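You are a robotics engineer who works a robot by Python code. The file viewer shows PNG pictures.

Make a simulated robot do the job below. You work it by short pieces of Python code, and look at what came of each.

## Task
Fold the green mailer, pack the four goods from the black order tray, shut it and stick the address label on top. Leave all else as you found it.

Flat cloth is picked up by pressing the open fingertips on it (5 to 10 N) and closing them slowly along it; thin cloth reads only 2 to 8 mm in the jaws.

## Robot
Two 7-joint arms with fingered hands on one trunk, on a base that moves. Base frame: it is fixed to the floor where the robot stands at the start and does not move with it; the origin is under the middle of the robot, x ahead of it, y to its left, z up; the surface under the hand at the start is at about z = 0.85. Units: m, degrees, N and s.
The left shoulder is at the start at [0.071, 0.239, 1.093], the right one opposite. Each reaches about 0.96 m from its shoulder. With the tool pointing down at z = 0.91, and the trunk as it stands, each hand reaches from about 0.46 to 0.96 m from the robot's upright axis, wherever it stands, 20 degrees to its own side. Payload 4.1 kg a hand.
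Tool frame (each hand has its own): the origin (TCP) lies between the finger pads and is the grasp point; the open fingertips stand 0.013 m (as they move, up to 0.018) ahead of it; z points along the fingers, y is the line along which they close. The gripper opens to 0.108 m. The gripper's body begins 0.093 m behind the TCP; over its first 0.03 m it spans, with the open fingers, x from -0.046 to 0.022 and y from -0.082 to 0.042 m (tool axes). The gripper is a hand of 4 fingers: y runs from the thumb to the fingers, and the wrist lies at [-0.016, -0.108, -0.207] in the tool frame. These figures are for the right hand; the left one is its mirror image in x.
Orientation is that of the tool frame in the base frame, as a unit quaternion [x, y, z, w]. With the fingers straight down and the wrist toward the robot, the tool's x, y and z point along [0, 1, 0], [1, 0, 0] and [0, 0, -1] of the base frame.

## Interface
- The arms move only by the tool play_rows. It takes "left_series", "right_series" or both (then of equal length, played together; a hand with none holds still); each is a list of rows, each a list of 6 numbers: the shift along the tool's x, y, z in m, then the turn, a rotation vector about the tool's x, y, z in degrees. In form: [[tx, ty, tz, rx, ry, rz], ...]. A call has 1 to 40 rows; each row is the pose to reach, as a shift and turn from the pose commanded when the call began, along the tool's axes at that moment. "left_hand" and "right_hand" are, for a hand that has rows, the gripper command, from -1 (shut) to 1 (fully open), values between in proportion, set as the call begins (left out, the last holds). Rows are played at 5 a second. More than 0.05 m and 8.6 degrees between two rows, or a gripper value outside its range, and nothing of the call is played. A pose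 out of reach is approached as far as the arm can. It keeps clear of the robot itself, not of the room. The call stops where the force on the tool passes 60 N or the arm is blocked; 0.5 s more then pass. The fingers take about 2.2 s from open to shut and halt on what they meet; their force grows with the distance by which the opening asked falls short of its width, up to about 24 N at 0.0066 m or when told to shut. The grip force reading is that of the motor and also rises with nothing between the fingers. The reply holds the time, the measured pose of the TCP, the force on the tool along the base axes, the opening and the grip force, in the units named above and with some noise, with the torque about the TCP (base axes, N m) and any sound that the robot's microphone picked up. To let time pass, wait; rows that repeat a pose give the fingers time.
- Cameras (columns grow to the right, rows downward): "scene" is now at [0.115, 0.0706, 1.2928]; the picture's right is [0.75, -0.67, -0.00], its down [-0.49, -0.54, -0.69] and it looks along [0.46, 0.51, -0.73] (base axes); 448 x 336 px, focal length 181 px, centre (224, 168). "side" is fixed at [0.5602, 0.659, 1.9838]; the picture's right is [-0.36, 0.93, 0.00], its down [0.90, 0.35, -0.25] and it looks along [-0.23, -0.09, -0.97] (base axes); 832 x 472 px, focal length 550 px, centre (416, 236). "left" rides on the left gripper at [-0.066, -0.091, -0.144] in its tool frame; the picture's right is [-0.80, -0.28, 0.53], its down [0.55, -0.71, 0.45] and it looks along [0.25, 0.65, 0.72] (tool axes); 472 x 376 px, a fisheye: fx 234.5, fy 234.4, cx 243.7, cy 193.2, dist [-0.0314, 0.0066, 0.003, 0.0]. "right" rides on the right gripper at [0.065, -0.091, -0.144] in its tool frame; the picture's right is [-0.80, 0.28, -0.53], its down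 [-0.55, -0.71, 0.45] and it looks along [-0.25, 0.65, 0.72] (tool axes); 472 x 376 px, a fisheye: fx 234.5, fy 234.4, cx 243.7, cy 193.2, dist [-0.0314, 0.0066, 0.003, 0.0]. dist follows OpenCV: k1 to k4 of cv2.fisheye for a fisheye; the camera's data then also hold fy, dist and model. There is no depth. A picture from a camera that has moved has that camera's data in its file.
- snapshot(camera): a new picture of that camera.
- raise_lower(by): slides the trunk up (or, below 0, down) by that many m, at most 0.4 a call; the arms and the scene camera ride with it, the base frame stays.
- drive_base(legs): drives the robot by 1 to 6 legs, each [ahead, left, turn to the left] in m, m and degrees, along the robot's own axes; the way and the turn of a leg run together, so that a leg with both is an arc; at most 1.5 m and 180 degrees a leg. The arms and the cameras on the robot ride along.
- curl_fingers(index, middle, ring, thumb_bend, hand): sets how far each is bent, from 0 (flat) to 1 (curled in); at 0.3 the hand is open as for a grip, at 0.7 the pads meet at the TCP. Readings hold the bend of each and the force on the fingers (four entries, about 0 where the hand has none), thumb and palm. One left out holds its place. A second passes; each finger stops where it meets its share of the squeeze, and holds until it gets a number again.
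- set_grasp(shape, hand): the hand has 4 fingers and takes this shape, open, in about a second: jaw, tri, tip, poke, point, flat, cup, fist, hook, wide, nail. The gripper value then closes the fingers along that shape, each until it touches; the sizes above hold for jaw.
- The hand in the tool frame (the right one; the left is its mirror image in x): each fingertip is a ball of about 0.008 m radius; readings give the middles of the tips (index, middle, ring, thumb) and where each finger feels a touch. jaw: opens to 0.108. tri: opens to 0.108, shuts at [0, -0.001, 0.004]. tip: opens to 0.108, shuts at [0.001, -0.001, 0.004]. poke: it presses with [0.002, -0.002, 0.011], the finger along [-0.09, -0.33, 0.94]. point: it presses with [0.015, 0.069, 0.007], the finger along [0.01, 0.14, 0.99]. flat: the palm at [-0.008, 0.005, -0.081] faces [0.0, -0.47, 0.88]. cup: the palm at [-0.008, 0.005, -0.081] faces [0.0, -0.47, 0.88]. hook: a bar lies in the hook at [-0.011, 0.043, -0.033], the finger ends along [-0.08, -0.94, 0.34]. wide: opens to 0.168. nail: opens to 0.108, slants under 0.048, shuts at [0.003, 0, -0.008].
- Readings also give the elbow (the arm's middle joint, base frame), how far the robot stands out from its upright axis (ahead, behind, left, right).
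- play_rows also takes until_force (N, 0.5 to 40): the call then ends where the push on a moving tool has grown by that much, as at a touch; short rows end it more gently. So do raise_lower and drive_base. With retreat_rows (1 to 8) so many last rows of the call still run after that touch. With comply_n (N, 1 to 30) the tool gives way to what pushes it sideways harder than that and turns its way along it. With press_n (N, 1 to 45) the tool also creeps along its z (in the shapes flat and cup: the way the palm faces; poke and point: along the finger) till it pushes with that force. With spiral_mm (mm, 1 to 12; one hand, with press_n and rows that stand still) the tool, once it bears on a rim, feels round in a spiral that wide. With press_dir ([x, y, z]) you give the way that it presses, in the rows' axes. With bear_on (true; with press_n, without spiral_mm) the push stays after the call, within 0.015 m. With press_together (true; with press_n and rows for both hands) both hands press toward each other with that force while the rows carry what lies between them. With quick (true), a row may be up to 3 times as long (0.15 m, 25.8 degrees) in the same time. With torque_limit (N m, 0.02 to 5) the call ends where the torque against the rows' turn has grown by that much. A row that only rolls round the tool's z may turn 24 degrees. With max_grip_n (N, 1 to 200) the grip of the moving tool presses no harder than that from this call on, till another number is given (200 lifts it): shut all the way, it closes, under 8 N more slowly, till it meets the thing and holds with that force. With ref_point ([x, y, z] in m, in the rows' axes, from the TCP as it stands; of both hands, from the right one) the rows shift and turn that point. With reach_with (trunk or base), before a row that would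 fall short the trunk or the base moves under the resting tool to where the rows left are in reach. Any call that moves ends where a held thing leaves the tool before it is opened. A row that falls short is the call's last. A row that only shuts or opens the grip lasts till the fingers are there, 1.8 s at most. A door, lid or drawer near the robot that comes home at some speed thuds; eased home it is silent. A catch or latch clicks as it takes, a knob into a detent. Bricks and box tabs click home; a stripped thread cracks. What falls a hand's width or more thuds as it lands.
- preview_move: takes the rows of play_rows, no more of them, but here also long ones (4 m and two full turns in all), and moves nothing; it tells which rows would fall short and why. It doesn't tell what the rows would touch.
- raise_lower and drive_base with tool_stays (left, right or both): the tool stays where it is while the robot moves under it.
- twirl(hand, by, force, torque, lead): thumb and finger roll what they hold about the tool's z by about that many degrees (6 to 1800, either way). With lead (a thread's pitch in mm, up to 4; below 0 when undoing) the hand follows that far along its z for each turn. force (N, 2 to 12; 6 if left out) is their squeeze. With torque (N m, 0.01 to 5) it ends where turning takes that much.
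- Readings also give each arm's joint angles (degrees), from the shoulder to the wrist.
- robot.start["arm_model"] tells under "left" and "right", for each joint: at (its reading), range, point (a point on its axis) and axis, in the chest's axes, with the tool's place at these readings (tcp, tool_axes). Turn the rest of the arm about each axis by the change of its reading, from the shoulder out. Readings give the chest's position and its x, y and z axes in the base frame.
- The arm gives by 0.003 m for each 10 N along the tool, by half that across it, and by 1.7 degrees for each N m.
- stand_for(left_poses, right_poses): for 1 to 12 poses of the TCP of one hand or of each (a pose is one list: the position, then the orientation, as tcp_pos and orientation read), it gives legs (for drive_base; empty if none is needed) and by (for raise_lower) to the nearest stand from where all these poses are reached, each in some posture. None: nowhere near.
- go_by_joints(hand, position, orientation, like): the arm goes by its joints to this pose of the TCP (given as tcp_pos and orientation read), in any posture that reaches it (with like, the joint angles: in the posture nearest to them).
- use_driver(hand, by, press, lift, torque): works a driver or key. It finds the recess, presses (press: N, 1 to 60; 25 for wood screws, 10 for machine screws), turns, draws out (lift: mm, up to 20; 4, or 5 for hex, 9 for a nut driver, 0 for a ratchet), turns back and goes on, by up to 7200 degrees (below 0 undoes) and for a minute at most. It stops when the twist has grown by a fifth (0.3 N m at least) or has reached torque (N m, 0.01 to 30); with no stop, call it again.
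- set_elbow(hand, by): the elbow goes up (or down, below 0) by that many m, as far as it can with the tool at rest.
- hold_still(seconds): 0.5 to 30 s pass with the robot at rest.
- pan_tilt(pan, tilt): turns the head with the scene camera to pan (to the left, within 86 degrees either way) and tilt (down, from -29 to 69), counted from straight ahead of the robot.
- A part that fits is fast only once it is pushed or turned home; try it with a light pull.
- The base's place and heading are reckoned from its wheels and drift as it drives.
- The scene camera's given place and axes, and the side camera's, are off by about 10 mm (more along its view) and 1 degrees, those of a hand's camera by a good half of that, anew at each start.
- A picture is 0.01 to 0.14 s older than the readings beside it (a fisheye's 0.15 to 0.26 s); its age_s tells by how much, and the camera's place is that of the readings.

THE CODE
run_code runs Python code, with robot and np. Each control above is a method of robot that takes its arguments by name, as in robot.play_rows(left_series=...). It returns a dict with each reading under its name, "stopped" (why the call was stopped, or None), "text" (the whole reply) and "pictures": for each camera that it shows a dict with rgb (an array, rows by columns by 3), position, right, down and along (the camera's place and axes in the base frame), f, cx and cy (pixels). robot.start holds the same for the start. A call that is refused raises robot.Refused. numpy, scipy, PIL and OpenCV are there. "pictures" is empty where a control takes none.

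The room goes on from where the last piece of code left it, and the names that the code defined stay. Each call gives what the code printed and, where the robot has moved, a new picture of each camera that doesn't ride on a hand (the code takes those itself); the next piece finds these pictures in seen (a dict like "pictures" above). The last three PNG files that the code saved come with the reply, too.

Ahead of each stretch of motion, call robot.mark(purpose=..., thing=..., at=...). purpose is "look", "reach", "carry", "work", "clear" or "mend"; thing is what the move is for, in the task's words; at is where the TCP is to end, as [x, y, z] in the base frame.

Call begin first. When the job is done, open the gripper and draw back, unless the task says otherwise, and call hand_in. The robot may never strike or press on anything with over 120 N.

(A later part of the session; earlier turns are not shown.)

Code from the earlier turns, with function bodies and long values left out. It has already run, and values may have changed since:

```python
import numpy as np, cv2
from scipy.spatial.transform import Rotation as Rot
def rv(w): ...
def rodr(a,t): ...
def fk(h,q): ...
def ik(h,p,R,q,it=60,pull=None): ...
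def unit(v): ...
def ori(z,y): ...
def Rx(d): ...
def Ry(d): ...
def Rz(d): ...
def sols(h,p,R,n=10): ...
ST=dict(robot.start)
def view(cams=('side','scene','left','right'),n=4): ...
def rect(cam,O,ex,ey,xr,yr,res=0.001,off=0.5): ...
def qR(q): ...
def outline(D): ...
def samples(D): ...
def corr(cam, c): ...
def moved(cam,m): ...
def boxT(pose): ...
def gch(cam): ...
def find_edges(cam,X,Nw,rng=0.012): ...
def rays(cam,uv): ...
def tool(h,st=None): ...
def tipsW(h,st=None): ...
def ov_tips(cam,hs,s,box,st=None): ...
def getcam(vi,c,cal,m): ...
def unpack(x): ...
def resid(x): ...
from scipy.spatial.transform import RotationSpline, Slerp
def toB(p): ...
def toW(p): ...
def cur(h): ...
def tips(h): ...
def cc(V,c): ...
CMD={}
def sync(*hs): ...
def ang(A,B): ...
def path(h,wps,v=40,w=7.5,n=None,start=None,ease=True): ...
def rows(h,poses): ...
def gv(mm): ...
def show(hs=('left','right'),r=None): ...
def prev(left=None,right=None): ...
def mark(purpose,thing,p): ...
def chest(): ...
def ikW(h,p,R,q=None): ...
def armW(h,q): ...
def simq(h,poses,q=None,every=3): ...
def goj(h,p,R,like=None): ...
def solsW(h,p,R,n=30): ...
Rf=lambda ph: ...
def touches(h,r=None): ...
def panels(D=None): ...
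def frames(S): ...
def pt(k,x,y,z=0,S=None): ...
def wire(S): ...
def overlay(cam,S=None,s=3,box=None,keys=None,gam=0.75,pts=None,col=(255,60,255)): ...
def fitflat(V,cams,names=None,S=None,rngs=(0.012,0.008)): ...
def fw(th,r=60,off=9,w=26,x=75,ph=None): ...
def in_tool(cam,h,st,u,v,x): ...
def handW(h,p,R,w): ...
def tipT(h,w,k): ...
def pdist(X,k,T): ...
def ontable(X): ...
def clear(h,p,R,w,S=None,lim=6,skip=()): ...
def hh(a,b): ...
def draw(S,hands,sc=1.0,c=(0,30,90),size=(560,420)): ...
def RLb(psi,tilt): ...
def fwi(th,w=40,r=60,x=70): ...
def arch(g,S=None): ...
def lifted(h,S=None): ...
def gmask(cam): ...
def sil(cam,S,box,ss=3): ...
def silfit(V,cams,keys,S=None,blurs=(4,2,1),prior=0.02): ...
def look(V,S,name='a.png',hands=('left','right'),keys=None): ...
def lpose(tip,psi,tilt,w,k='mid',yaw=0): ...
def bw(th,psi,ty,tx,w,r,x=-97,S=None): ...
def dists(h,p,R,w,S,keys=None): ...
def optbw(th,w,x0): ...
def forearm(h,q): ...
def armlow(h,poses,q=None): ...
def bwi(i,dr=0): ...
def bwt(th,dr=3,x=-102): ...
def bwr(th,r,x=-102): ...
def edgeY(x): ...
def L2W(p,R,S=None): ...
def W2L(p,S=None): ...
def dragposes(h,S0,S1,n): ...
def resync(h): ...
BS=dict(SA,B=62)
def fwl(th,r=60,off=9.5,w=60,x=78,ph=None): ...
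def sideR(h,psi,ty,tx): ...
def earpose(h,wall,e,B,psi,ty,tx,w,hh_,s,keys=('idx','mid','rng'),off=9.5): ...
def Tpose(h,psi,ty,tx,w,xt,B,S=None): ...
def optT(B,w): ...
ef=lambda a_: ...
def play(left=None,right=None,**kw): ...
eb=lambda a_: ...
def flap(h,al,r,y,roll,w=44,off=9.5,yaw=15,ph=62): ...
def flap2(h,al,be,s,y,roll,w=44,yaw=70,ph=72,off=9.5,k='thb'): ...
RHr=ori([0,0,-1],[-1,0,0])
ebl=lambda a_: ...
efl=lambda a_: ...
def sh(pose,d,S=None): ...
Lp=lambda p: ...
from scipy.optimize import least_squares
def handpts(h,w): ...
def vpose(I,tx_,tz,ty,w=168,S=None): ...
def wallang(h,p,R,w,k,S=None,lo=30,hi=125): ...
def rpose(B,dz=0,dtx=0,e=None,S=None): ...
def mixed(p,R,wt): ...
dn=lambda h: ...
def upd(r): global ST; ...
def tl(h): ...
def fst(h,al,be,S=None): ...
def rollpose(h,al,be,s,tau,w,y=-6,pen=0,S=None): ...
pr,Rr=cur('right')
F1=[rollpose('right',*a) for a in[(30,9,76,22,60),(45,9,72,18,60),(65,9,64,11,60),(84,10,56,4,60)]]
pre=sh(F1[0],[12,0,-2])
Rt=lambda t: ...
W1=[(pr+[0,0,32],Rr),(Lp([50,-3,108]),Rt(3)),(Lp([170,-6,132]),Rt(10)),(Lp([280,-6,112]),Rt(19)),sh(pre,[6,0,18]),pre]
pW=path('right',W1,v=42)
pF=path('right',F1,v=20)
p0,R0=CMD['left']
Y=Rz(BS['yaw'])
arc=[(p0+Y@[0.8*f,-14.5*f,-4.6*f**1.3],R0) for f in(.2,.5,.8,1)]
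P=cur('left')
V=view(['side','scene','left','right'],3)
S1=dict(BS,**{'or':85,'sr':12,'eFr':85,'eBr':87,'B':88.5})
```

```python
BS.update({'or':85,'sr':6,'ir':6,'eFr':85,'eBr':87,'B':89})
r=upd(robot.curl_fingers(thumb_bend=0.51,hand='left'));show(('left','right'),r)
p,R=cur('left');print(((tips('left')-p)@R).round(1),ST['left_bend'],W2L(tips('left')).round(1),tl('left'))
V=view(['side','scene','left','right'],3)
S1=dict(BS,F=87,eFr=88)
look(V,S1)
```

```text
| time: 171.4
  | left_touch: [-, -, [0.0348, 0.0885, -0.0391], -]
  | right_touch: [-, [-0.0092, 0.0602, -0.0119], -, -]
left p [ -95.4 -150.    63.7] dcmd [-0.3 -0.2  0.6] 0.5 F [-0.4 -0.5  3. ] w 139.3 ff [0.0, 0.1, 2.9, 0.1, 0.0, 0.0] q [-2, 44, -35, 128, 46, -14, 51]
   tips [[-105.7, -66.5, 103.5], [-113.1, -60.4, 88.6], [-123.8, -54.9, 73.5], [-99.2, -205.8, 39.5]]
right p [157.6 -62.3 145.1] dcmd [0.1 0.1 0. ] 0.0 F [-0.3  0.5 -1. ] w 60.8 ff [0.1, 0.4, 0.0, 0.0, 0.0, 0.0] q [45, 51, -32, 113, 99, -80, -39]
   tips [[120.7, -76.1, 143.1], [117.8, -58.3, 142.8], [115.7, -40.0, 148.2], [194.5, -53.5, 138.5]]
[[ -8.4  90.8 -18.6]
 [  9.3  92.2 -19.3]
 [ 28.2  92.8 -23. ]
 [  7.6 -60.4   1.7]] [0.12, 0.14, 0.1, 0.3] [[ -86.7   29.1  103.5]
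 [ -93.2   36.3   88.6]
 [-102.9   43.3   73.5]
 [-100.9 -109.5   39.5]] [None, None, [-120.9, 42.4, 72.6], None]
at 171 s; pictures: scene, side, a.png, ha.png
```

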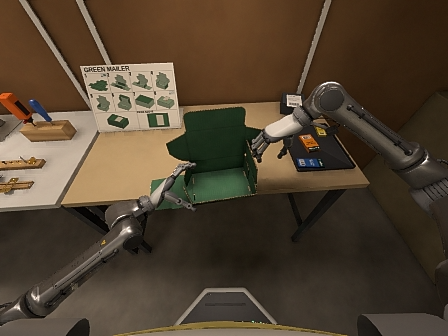

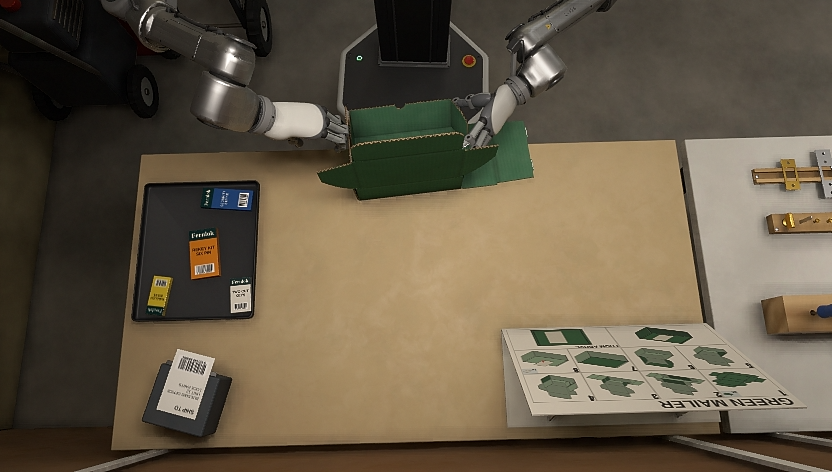

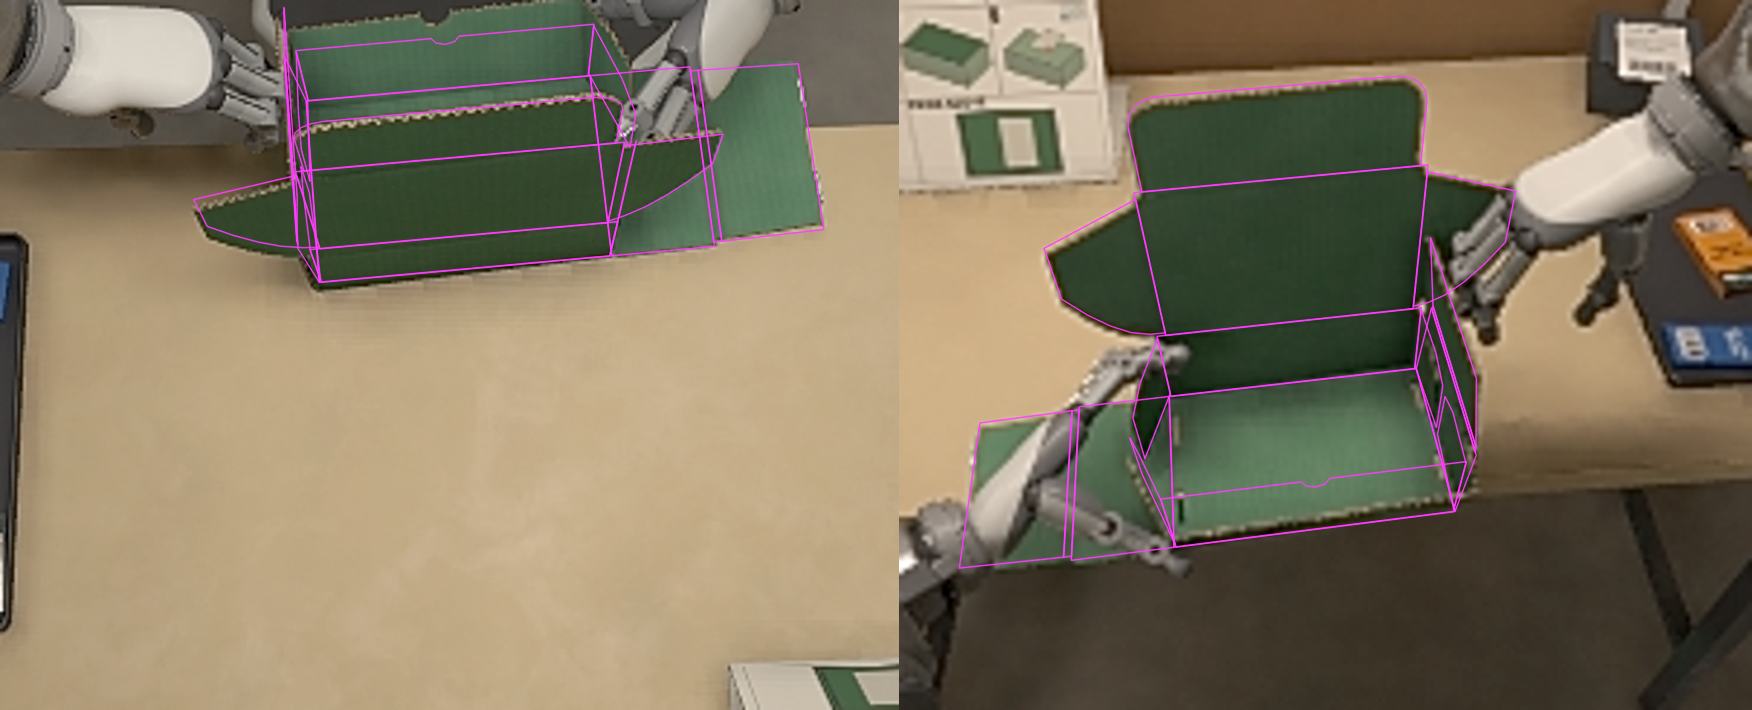

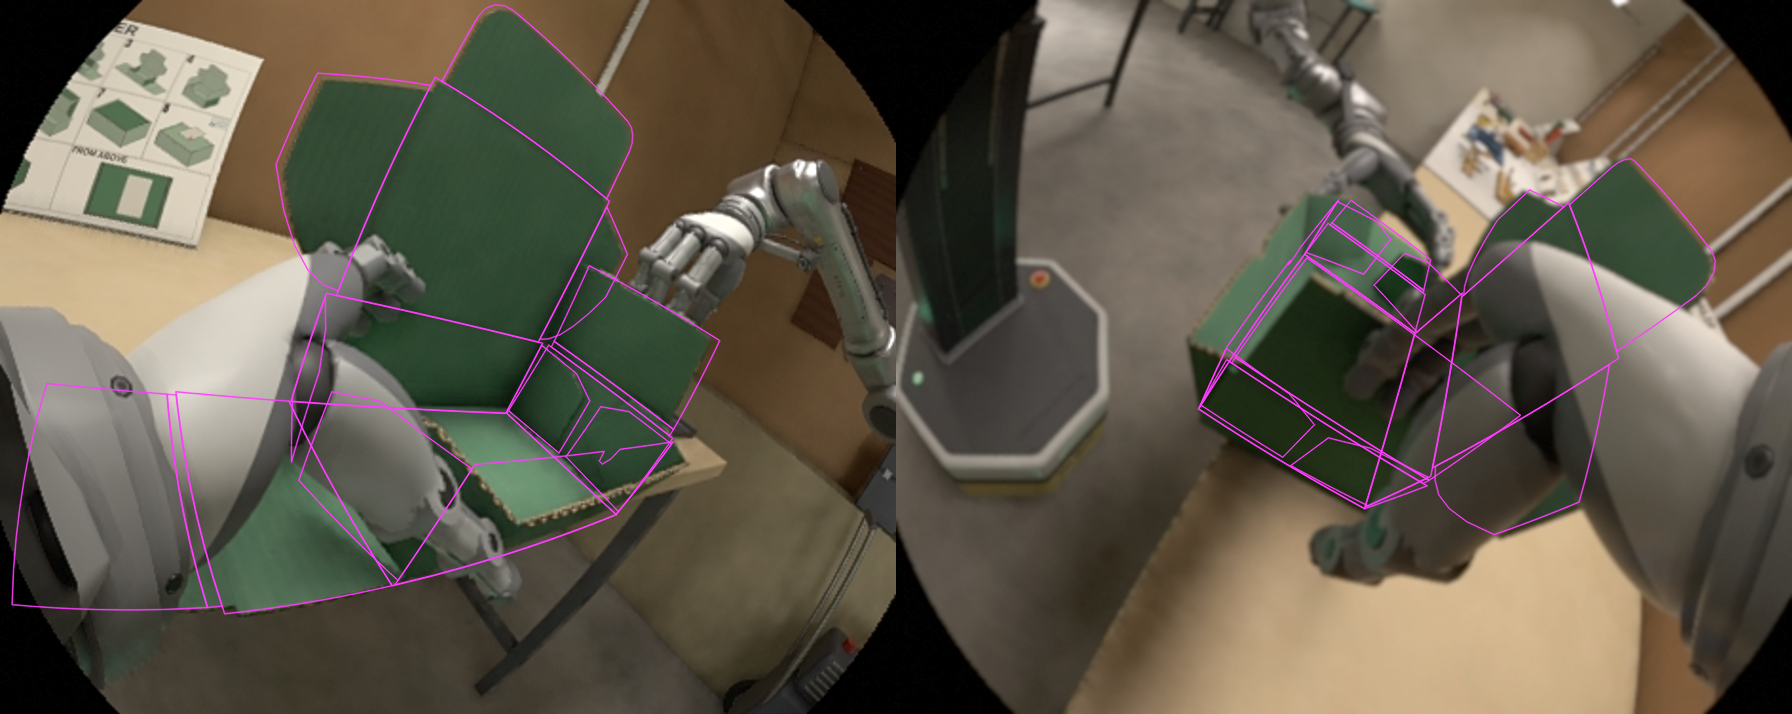

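```python
r=upd(robot.curl_fingers(thumb_bend=0.51,hand='left'));show(('left','right'),r)
p,R=cur('left');print(((tips('left')-p)@R).round(1),ST['left_bend'],W2L(tips('left')).round(1),tl('left'))
V=view(['side','scene','left','right'],3)
S1=silfit(V,['side','scene'],['x','y','yaw'],dict(BS,F=87,eFr=88,yaw=9.6))
look(V,S1)
```

```text
| time: 172.4
  | left_touch: [-, -, [0.0354, 0.0893, -0.039], [0.0038, -0.0446, -0.0063]]
  | right_touch: [-, [-0.0086, 0.0604, -0.0107], -, -]
left p [ -95.6 -150.1   63.6] dcmd [-0.4 -0.2  0.5] 0.5 F [-0.5 -0.9  2.3] w 136.1 ff [0.1, 0.1, 2.8, 0.0, 0.5, 0.0] q [-2, 44, -35, 128, 46, -14, 51]
   tips [[-105.8, -66.6, 103.4], [-113.2, -60.5, 88.5], [-123.9, -55.0, 73.4], [-97.8, -202.6, 40.9]]
right p [157.6 -62.4 145.1] dcmd [ 0.1 -0.   0. ] 0.0 F [ 1.4 -0.1  0. ] w 61.0 ff [0.1, 0.5, 0.0, 0.0, 0.1, 0.1] q [45, 51, -32, 113, 99, -80, -39]
   tips [[120.7, -76.2, 143.1], [118.6, -58.3, 143.8], [115.7, -40.1, 148.2], [194.5, -53.6, 138.5]]
[[ -8.4  90.8 -18.6]
 [  9.3  92.2 -19.3]
 [ 28.2  92.8 -23. ]
 [  6.6 -56.8   2.8]] [0.12, 0.14, 0.1, 0.28] [[ -86.9   29.1  103.4]
 [ -93.3   36.2   88.5]
 [-103.1   43.2   73.4]
 [ -99.  -106.6   40.9]] [None, None, [-120.9, 43.3, 72.2], [-104.3, -95.4, 50.2]]
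{'x': -16.2, 'y': -80.0, 'yaw': 10.4}
at 172 s; pictures: scene, side, a.png, ha.png
```

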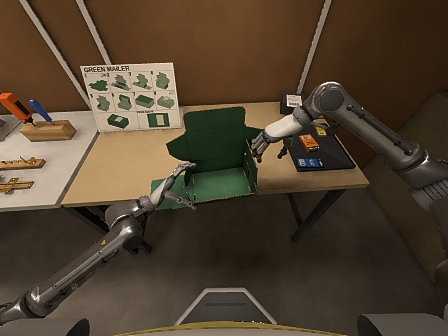

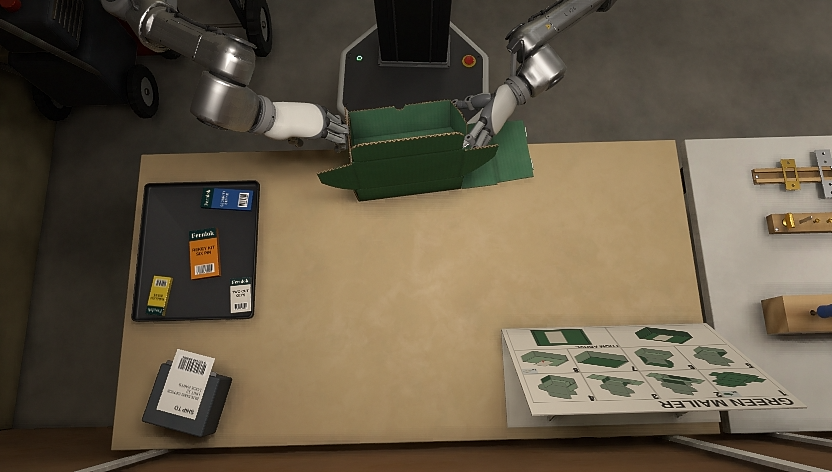

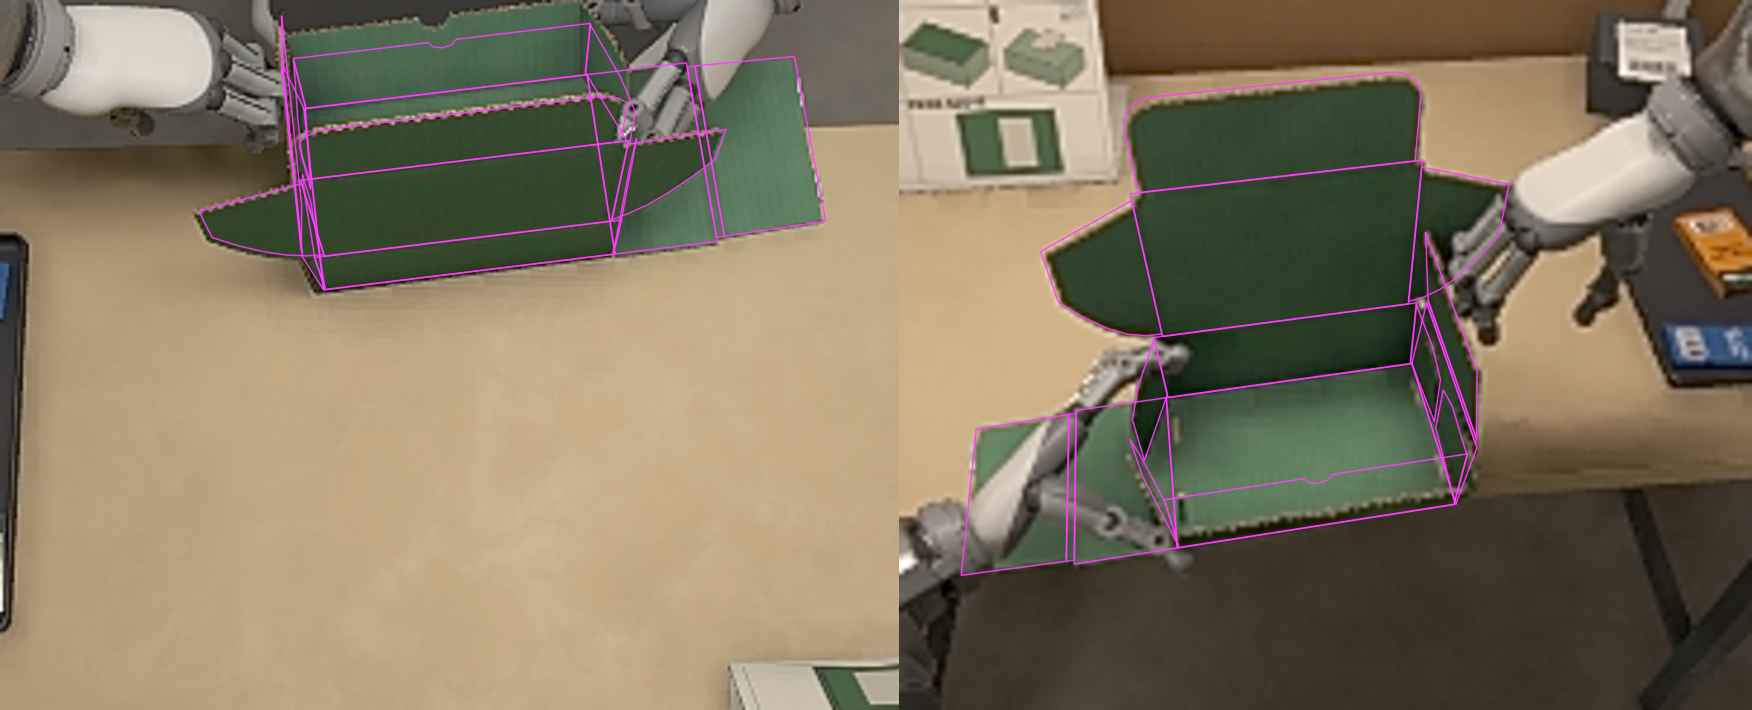

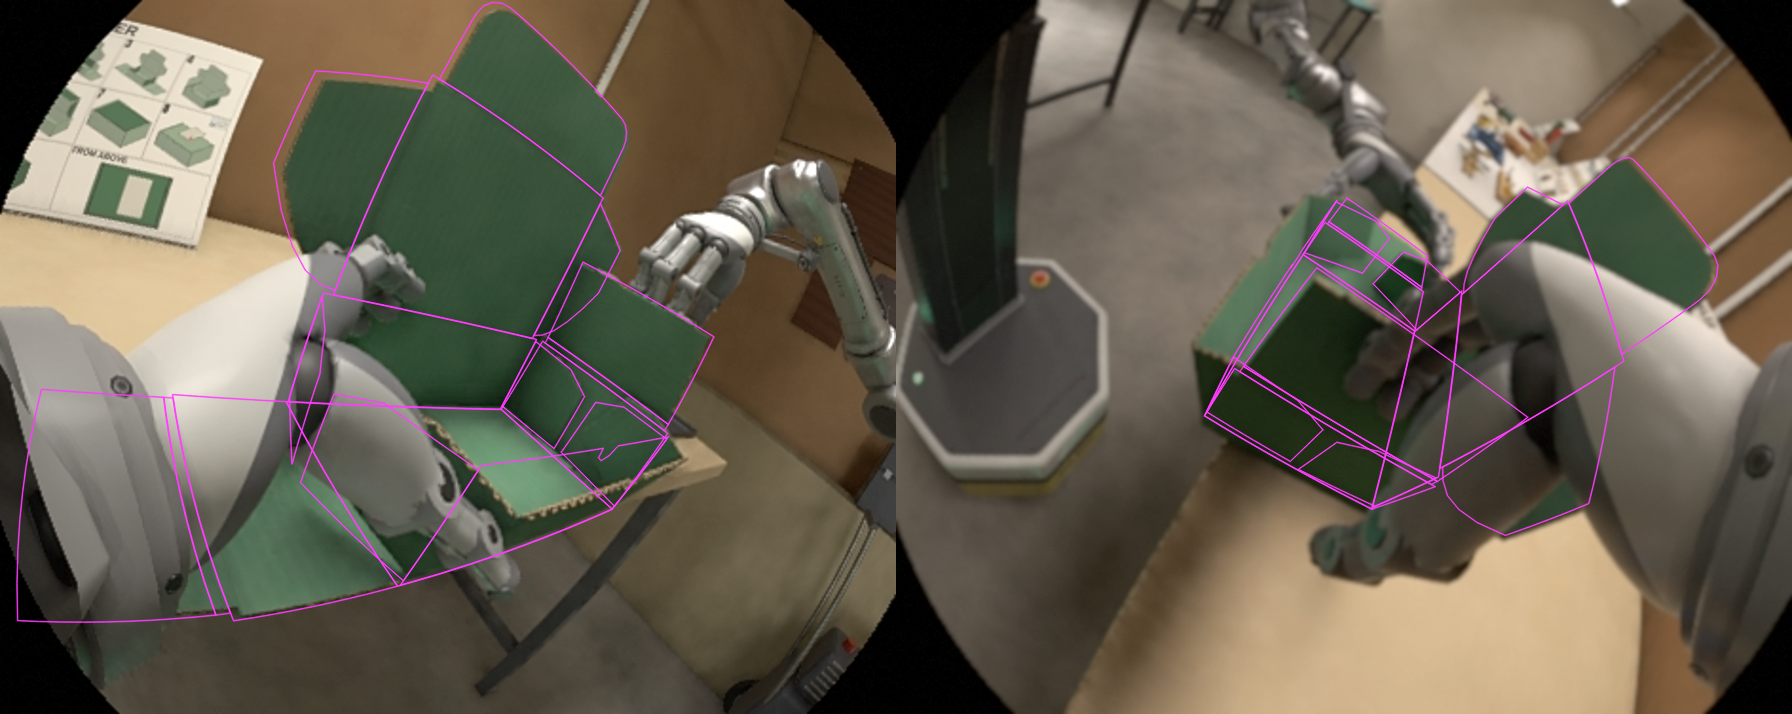

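```python
r=upd(robot.curl_fingers(ring=0.115,thumb_bend=0.51,hand='left'));print(r['text']);show(('left',))
p,R=cur('left');print(((tips('left')-p)@R).round(1),ST['left_bend'],W2L(tips('left')).round(1),tl('left'))
V=view(['side','scene','left','right'],3)
S1=silfit(V,['side','scene'],['x','y','yaw'],dict(BS,F=80,eFr=88,yaw=10))
look(V,S1)
```

```text
time: 173.7
left_tcp_pos: [0.0545, 0.5257, 0.9208]
left_orientation: [0.566, 0.61, -0.225, 0.507]
left_force: [-1.0, -0.4, 9.3]
left_mean force: [-0.75, 0.43, 7.49]
left_moment: [0.68, -0.77, 0.05]
left_grip_width: 0.1401
left_finger_force: 5.1
left_shape: fingers
left_bend: [0.12, 0.14, 0.1, 0.26]
left_finger forces: [0.0, 0.0, 10.5, 0.1, 0.0, 0.0]
left_fingertips: [[-0.0084, 0.0908, -0.0186], [0.0093, 0.0922, -0.0193], [0.0324, 0.0931, -0.0142], [0.0074, -0.0616, 0.0011]]
left_touch: [-, -, [0.0369, 0.0846, -0.03], -]
left_joint angles: [-2.0, 44.0, -34.7, 127.8, 44.9, -13.7, 50.5]
left_elbow: [-0.4498, 0.7708, 0.9563]
right_tcp_pos: [0.2144, 0.3114, 0.9975]
right_orientation: [-0.231, 0.972, 0.035, -0.007]
right_force: [0.6, -0.7, -0.2]
right_mean force: [0.47, -0.38, 0.05]
right_moment: [0.01, -0.01, -0.01]
right_grip_width: 0.0615
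right_finger_force: 0.1
right_shape: jaw
right_bend: [0.47, 0.48, 0.48, 0.47]
right_finger forces: [0.0, 0.4, 0.0, 0.0, 0.1, 0.0]
right_fingertips: [[0.0081, 0.0383, 0.0047], [-0.0099, 0.0377, 0.004], [-0.0283, 0.0382, -0.0003], [-0.0031, -0.0382, 0.0039]]
right_touch: [-, [-0.0097, 0.0608, -0.0106], -, -]
right_joint angles: [44.6, 51.3, -31.6, 112.8, 99.1, -80.3, -38.8]
right_elbow: [0.1128, -0.0788, 1.1082]
trunk travel left (down, up): [-0.751, 0.189]
robot x, y, heading: [-0.3637, 0.2775, 19.1]
stands out: [0.642, 0.289, 0.573, 0.576]
chest position: [-0.3641, 0.2788, 1.2461]
chest axes: [[0.9442, 0.3293, -0.002], [-0.3293, 0.9442, 0.0002], [0.002, 0.0005, 1.0]]
head pan, tilt: [0.0, 50.0]
left p [ -95.4 -148.7   68.4] dcmd [-0.3  1.1  5.3] 1.8 F [ 0.1 -1.1  9.3] w 140.1 ff [0.0, 0.0, 10.5, 0.1, 0.0, 0.0] q [-2, 44, -35, 128, 45, -14, 50]
   tips [[-105.8, -66.2, 110.1], [-113.4, -59.8, 95.3], [-117.7, -51.8, 73.4], [-99.6, -205.2, 43.1]]
[[ -8.4  90.8 -18.6]
 [  9.3  92.2 -19.3]
 [ 32.4  93.1 -14.2]
 [  7.4 -61.6   1.1]] [0.12, 0.14, 0.1, 0.26] [[ -86.8   29.5  110.1]
 [ -93.3   36.9   95.3]
 [ -96.5   45.5   73.4]
 [-101.2 -109.    43.1]] [None, None, [-114.1, 39.9, 73.1], None]
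{'x': -15.8, 'y': -80.9, 'yaw': 9.9}
at 174 s; pictures: scene, side, a.png, ha.png
```

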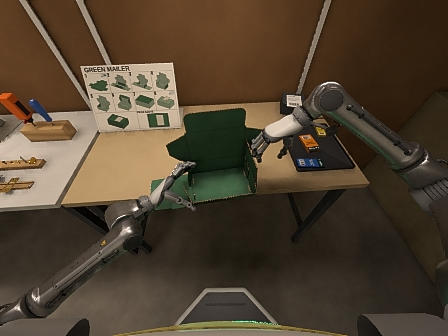

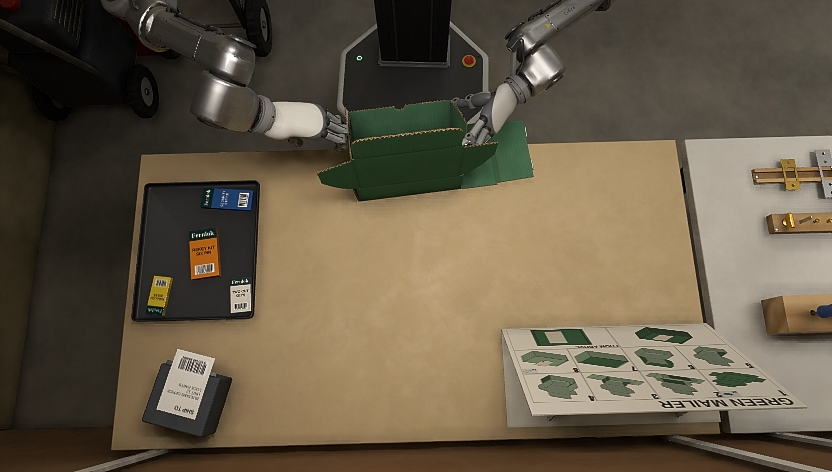

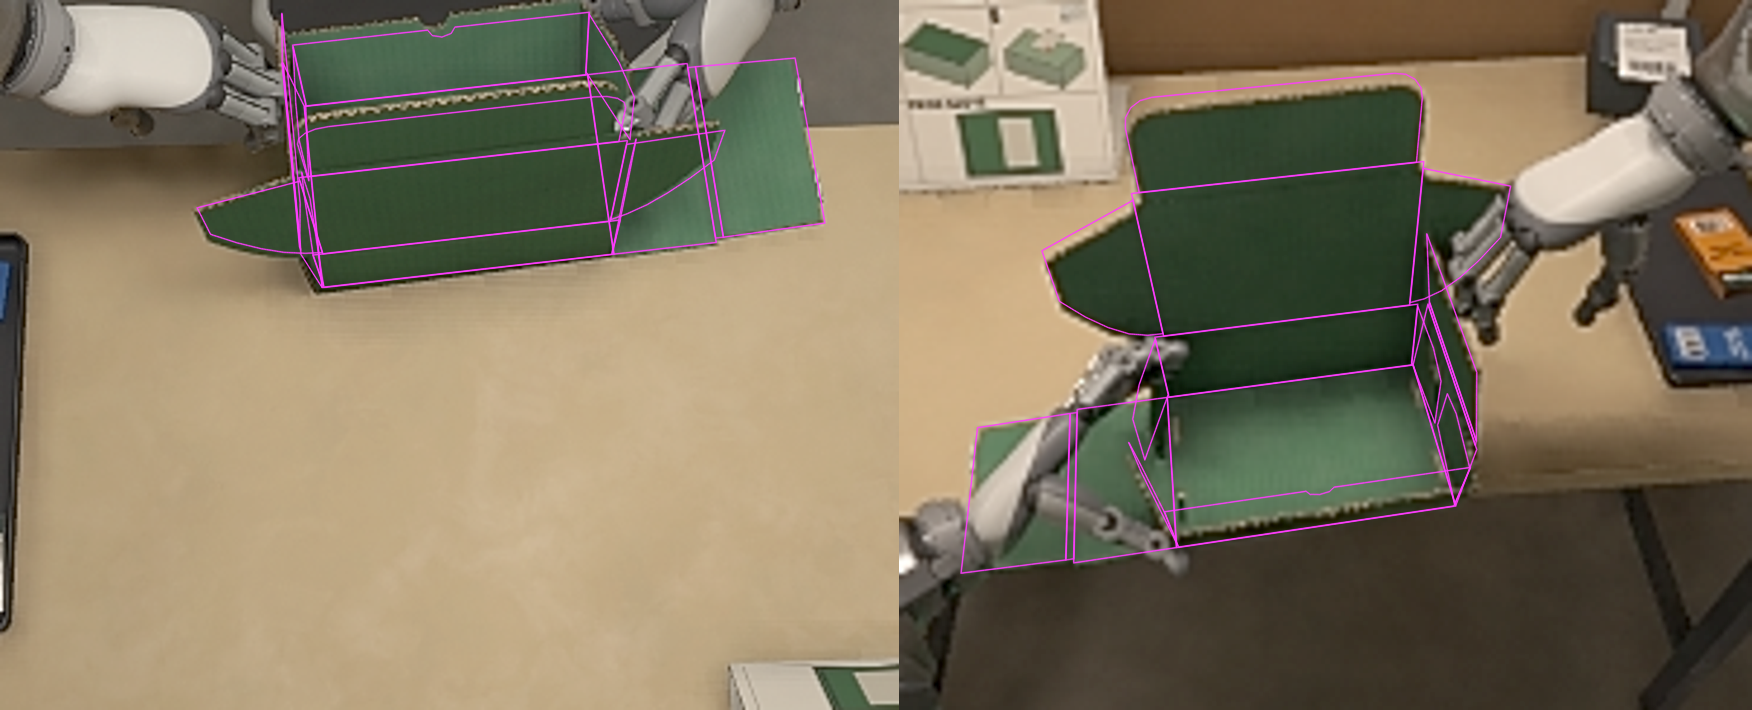

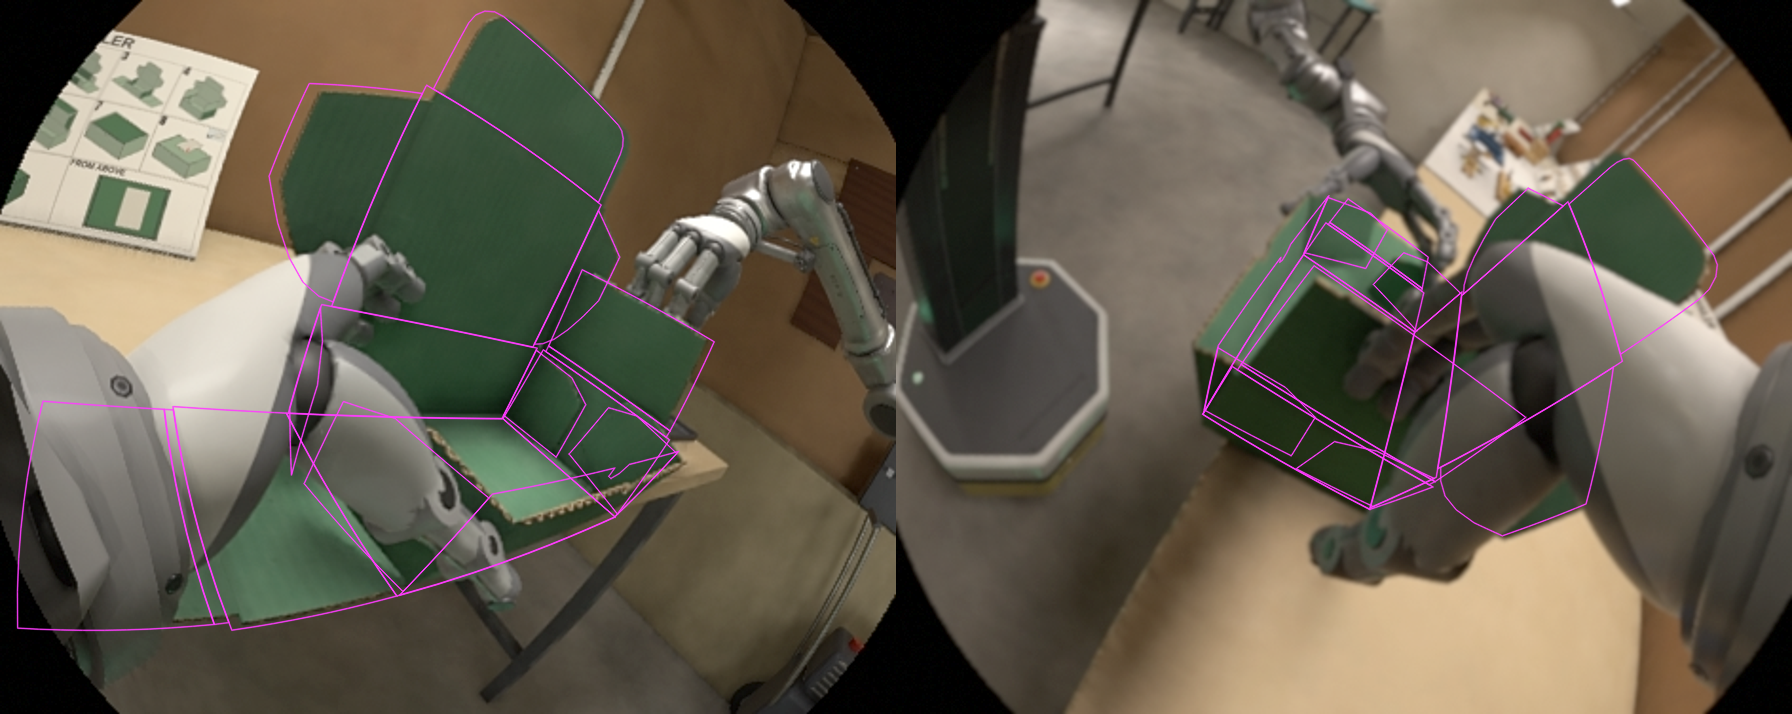

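```python
S1=silfit(V,['side','scene'],['x','y','yaw','F','or'],dict(BS,F=70,B=90.3,eFr=88,eBl=82,yaw=10.2,y=-80))
BS.update({k:S1[k] for k in('x','y','yaw','F','or')});BS.update(B=90.3,eBl=82,eFr=86)
print(W2L(tips('left')).round(1),tl('left'),W2L(CMD['left'][0]))
def ringpt(w):
    B,N=handpts('left',w);i=[j for j,n in enumerate(N) if n=='rng1'][-1];a=B[i,:3];b=tipT('left',w,'rng');return a+2*unit(b-a)
Rc=Rz(-BS['yaw'])@CMD['left'][1];C0=W2L(CMD['left'][0])+Rc@ringpt(168);print('ring point before',C0)
C1=C0+[3,0.3,0.3]
wf=112
for wf in(108,112,116):
    d=tipT('left',wf,'thb')-ringpt(wf);s=least_squares(lambda x:(C1+sideR('left',x[0],20,x[1])@d)[[0,2]]-[-96,54],[-20,0]).x;Rf_=sideR('left',s[0],20,s[1])
    P=L2W(C1-Rf_@ringpt(wf),Rf_);print(wf,s,W2L(P[0]).round(1),(C1+Rf_@d).round(1),wallang('left',*P,wf,'F',hi=100),clear('left',*P,wf,dict(BS,F=89),6))
look(V,BS)
```

```text
{'x': -14.4, 'y': -77.9, 'yaw': 10.7, 'F': 70.3, 'or': 88.2}
[[ -87.7   28.5  110.1]
 [ -93.9   36.2   95.3]
 [ -96.7   44.8   73.4]
 [-107.4 -109.3   43.1]] [None, None, [-114.5, 39.9, 73.1], None] [-92.72243895 -55.66638477  63.08643244]
ring point before [-119.32845456   35.72391882   74.5500775 ]
108 [-17.53834526   1.05851578] [-95.1 -26.4  79.2] [-96.  -83.5  54. ] (np.float64(92.5), 'thb2') ['F:thb2 -4', 'eFl:thb2 -4', 'eBl:rng2 -6']
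112 [-16.85134168   1.3191343 ] [-93.  -28.4  78.5] [-96.  -87.7  54. ] (np.float64(89.0), 'thb2') ['F:thb2 0', 'eFl:thb2 0', 'eBl:rng2 -8']
116 [-16.27539176   1.38765846] [-92.1 -29.9  78.4] [-96.  -91.3  54. ] (np.float64(86.5), 'thb1') ['F:thb1 3', 'eFl:thb1 3', 'eBl:rng2 -8']
at 174 s; pictures: a.png, ha.png
```

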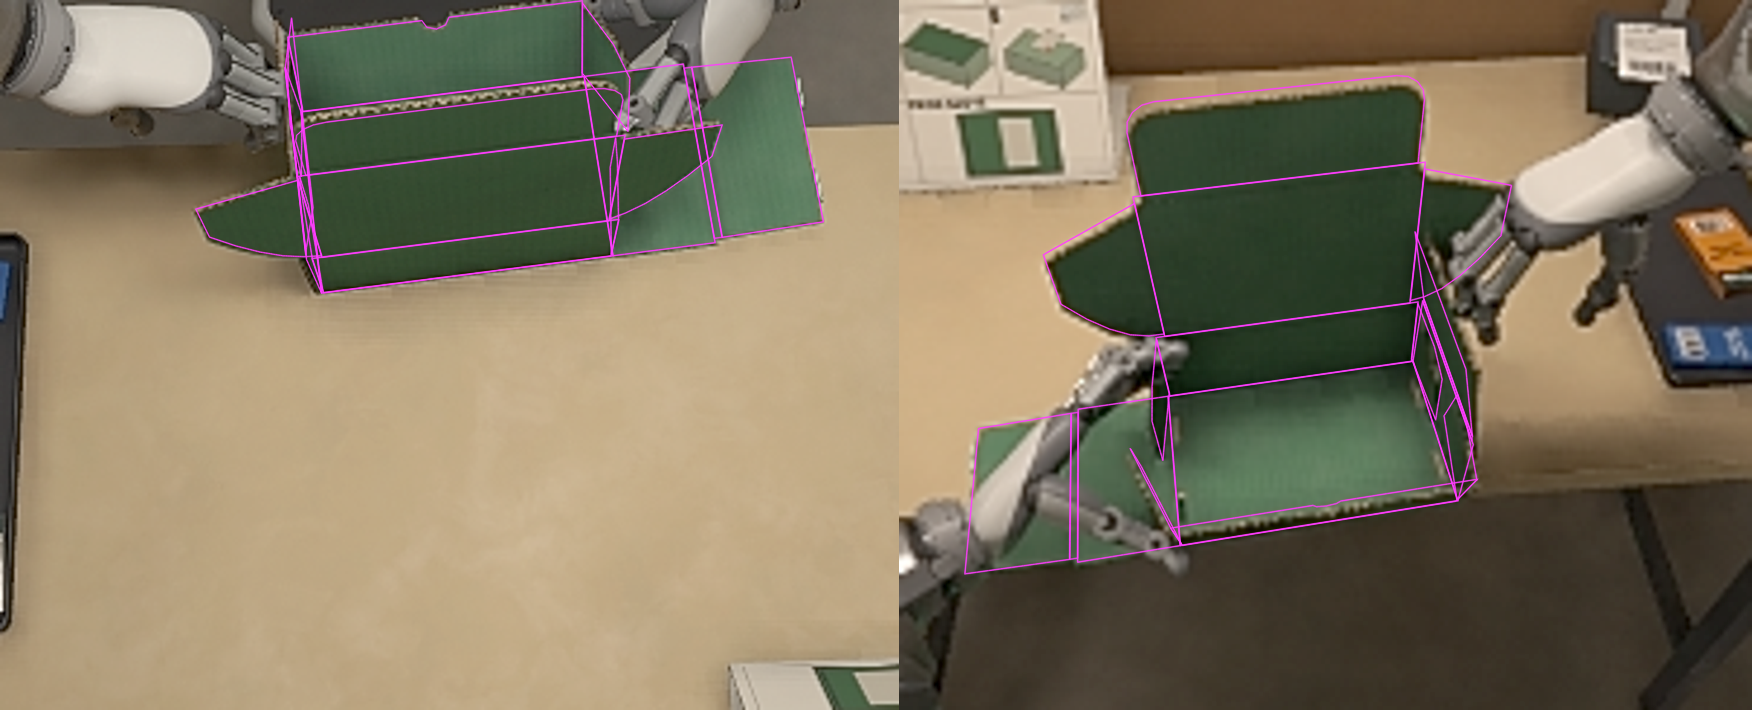

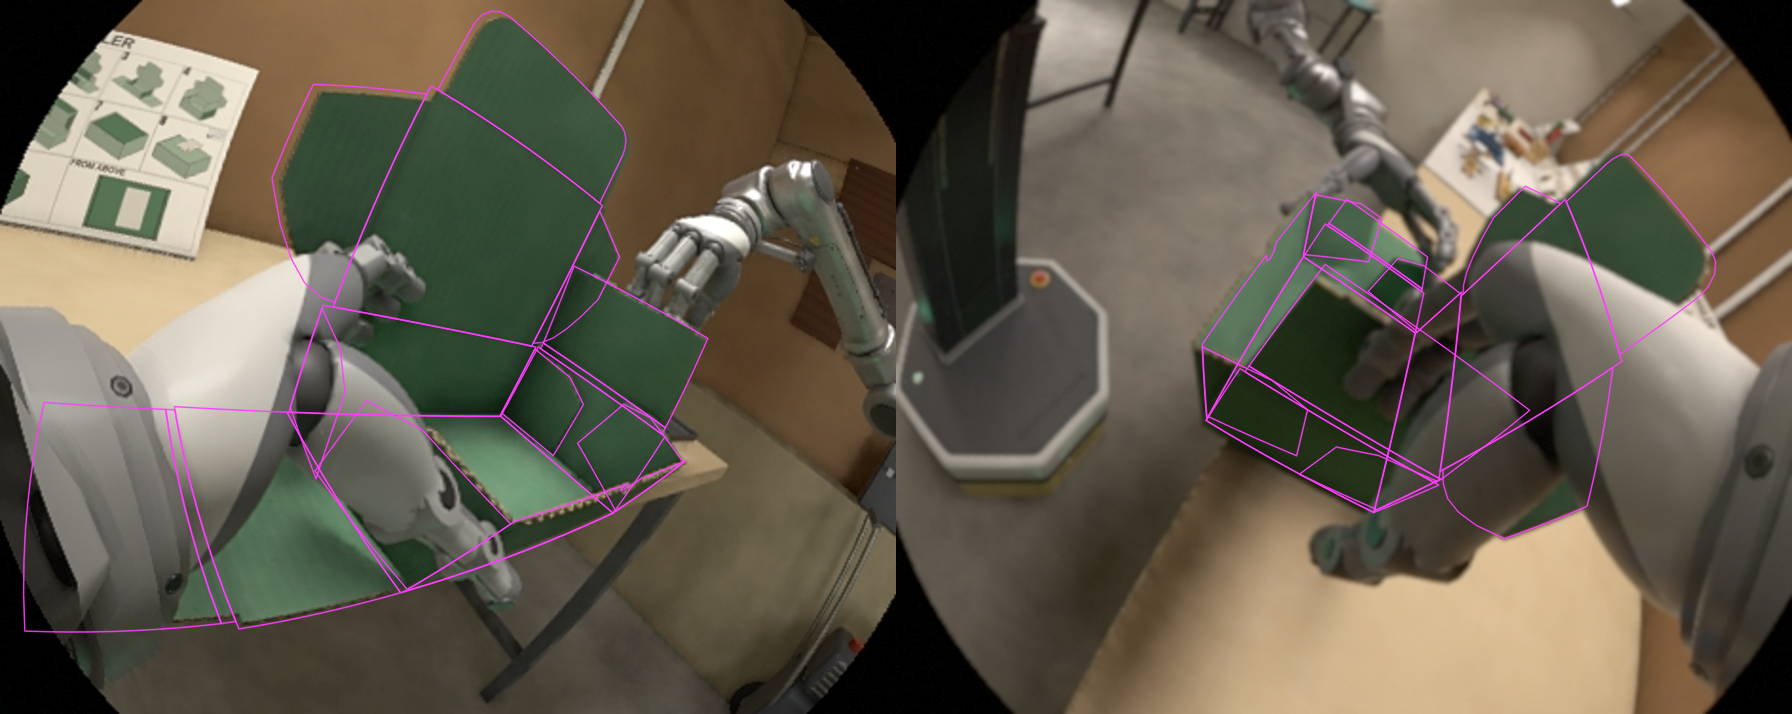

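```python
BS['or']=85
def ringpt(w):
    f=(w-100)/68.;return np.array([29,55+34*f,-13.5-24.5*f+3*4*f*(1-f)])
C0=W2L(CMD['left'][0])+Rc@ringpt(168);C1=C0+[3,0,0.2];wf=118
d=tipT('left',wf,'thb')-ringpt(wf);s=least_squares(lambda x:(C1+sideR('left',x[0],20,x[1])@d)[[0,2]]-[-100,52],[-20,0]).x;Rf_=sideR('left',s[0],20,s[1])
print(C0,s,(C1+Rf_@d).round(1))
Rs=Slerp([0,1],Rot.from_matrix([Rc,Rf_]));pc=[]
for f in(.27,.55,.83,1,1):
    R_=Rs(f).as_matrix();w_=168+f*(wf-168);pc.append(L2W(C0+f*(C1-C0)-R_@ringpt(w_),R_))
print([W2L(P[0]).round().tolist() for P in pc],wallang('left',*pc[-1],wf,'F',hi=100))
mark('work','raise the front wall of the green mailer',pc[-1][0])
r=play(left=pc,left_hand=wf/84-1,max_grip_n=8)
p,R=cur('left');print(((tips('left')-p)@R).round(1),ST['left_shape'],W2L(tips('left')).round(1),tl('left'))
V=view(['side','scene','left','right'],3)
S1=silfit(V,['side','scene'],['x','y','yaw','F'],dict(BS,F=87,eFr=88,B=89))
look(V,S1)
```

```text
[-117.8042101    41.34195941   75.98162209] [-18.16067476   4.1157032 ] [-100.   -89.3   52. ]
[[-93.0, -48.0, 67.0], [-93.0, -40.0, 72.0], [-93.0, -32.0, 75.0], [-93.0, -28.0, 78.0], [-93.0, -28.0, 78.0]] (np.float64(88.0), 'thb2')
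  | time: 175.5
  | left_touch: [-, -, [0.0363, 0.0698, -0.0251], [0.0082, -0.0624, -0.007]]
  | right_touch: [-, [-0.0096, 0.0613, -0.0102], -, -]
  | left joints allow a turn about the tool's z of: [360.0, -130.0]
left p [-100.1 -121.9   77.6] dcmd [0.2 0.4 0. ] 0.5 F [-0.7 -1.4  0.7] w 135.1 ff [0.0, 0.1, 0.8, 0.0, 1.1, 0.0] q [-6, 32, -27, 128, 36, -21, 54]
   tips [[-106.1, -59.0, 104.8], [-115.5, -51.8, 90.7], [-122.6, -50.8, 74.3], [-98.0, -188.3, 51.0]]
[[ -8.1  68.3  -1.5]
 [  9.8  72.2  -3.5]
 [ 27.5  69.3  -4. ]
 [  8.3 -71.   -3.1]] wide [[ -86.6   35.6  104.8]
 [ -94.5   44.4   90.7]
 [-101.3   46.7   74.3]
 [-102.7  -92.9   51. ]] [None, None, [-124.1, 48.9, 74.0], [-105.7, -85.0, 54.9]]
{'x': -16.0, 'y': -69.5, 'yaw': 12.1, 'F': 75.3}
at 177 s; pictures: scene, side, a.png, ha.png
```

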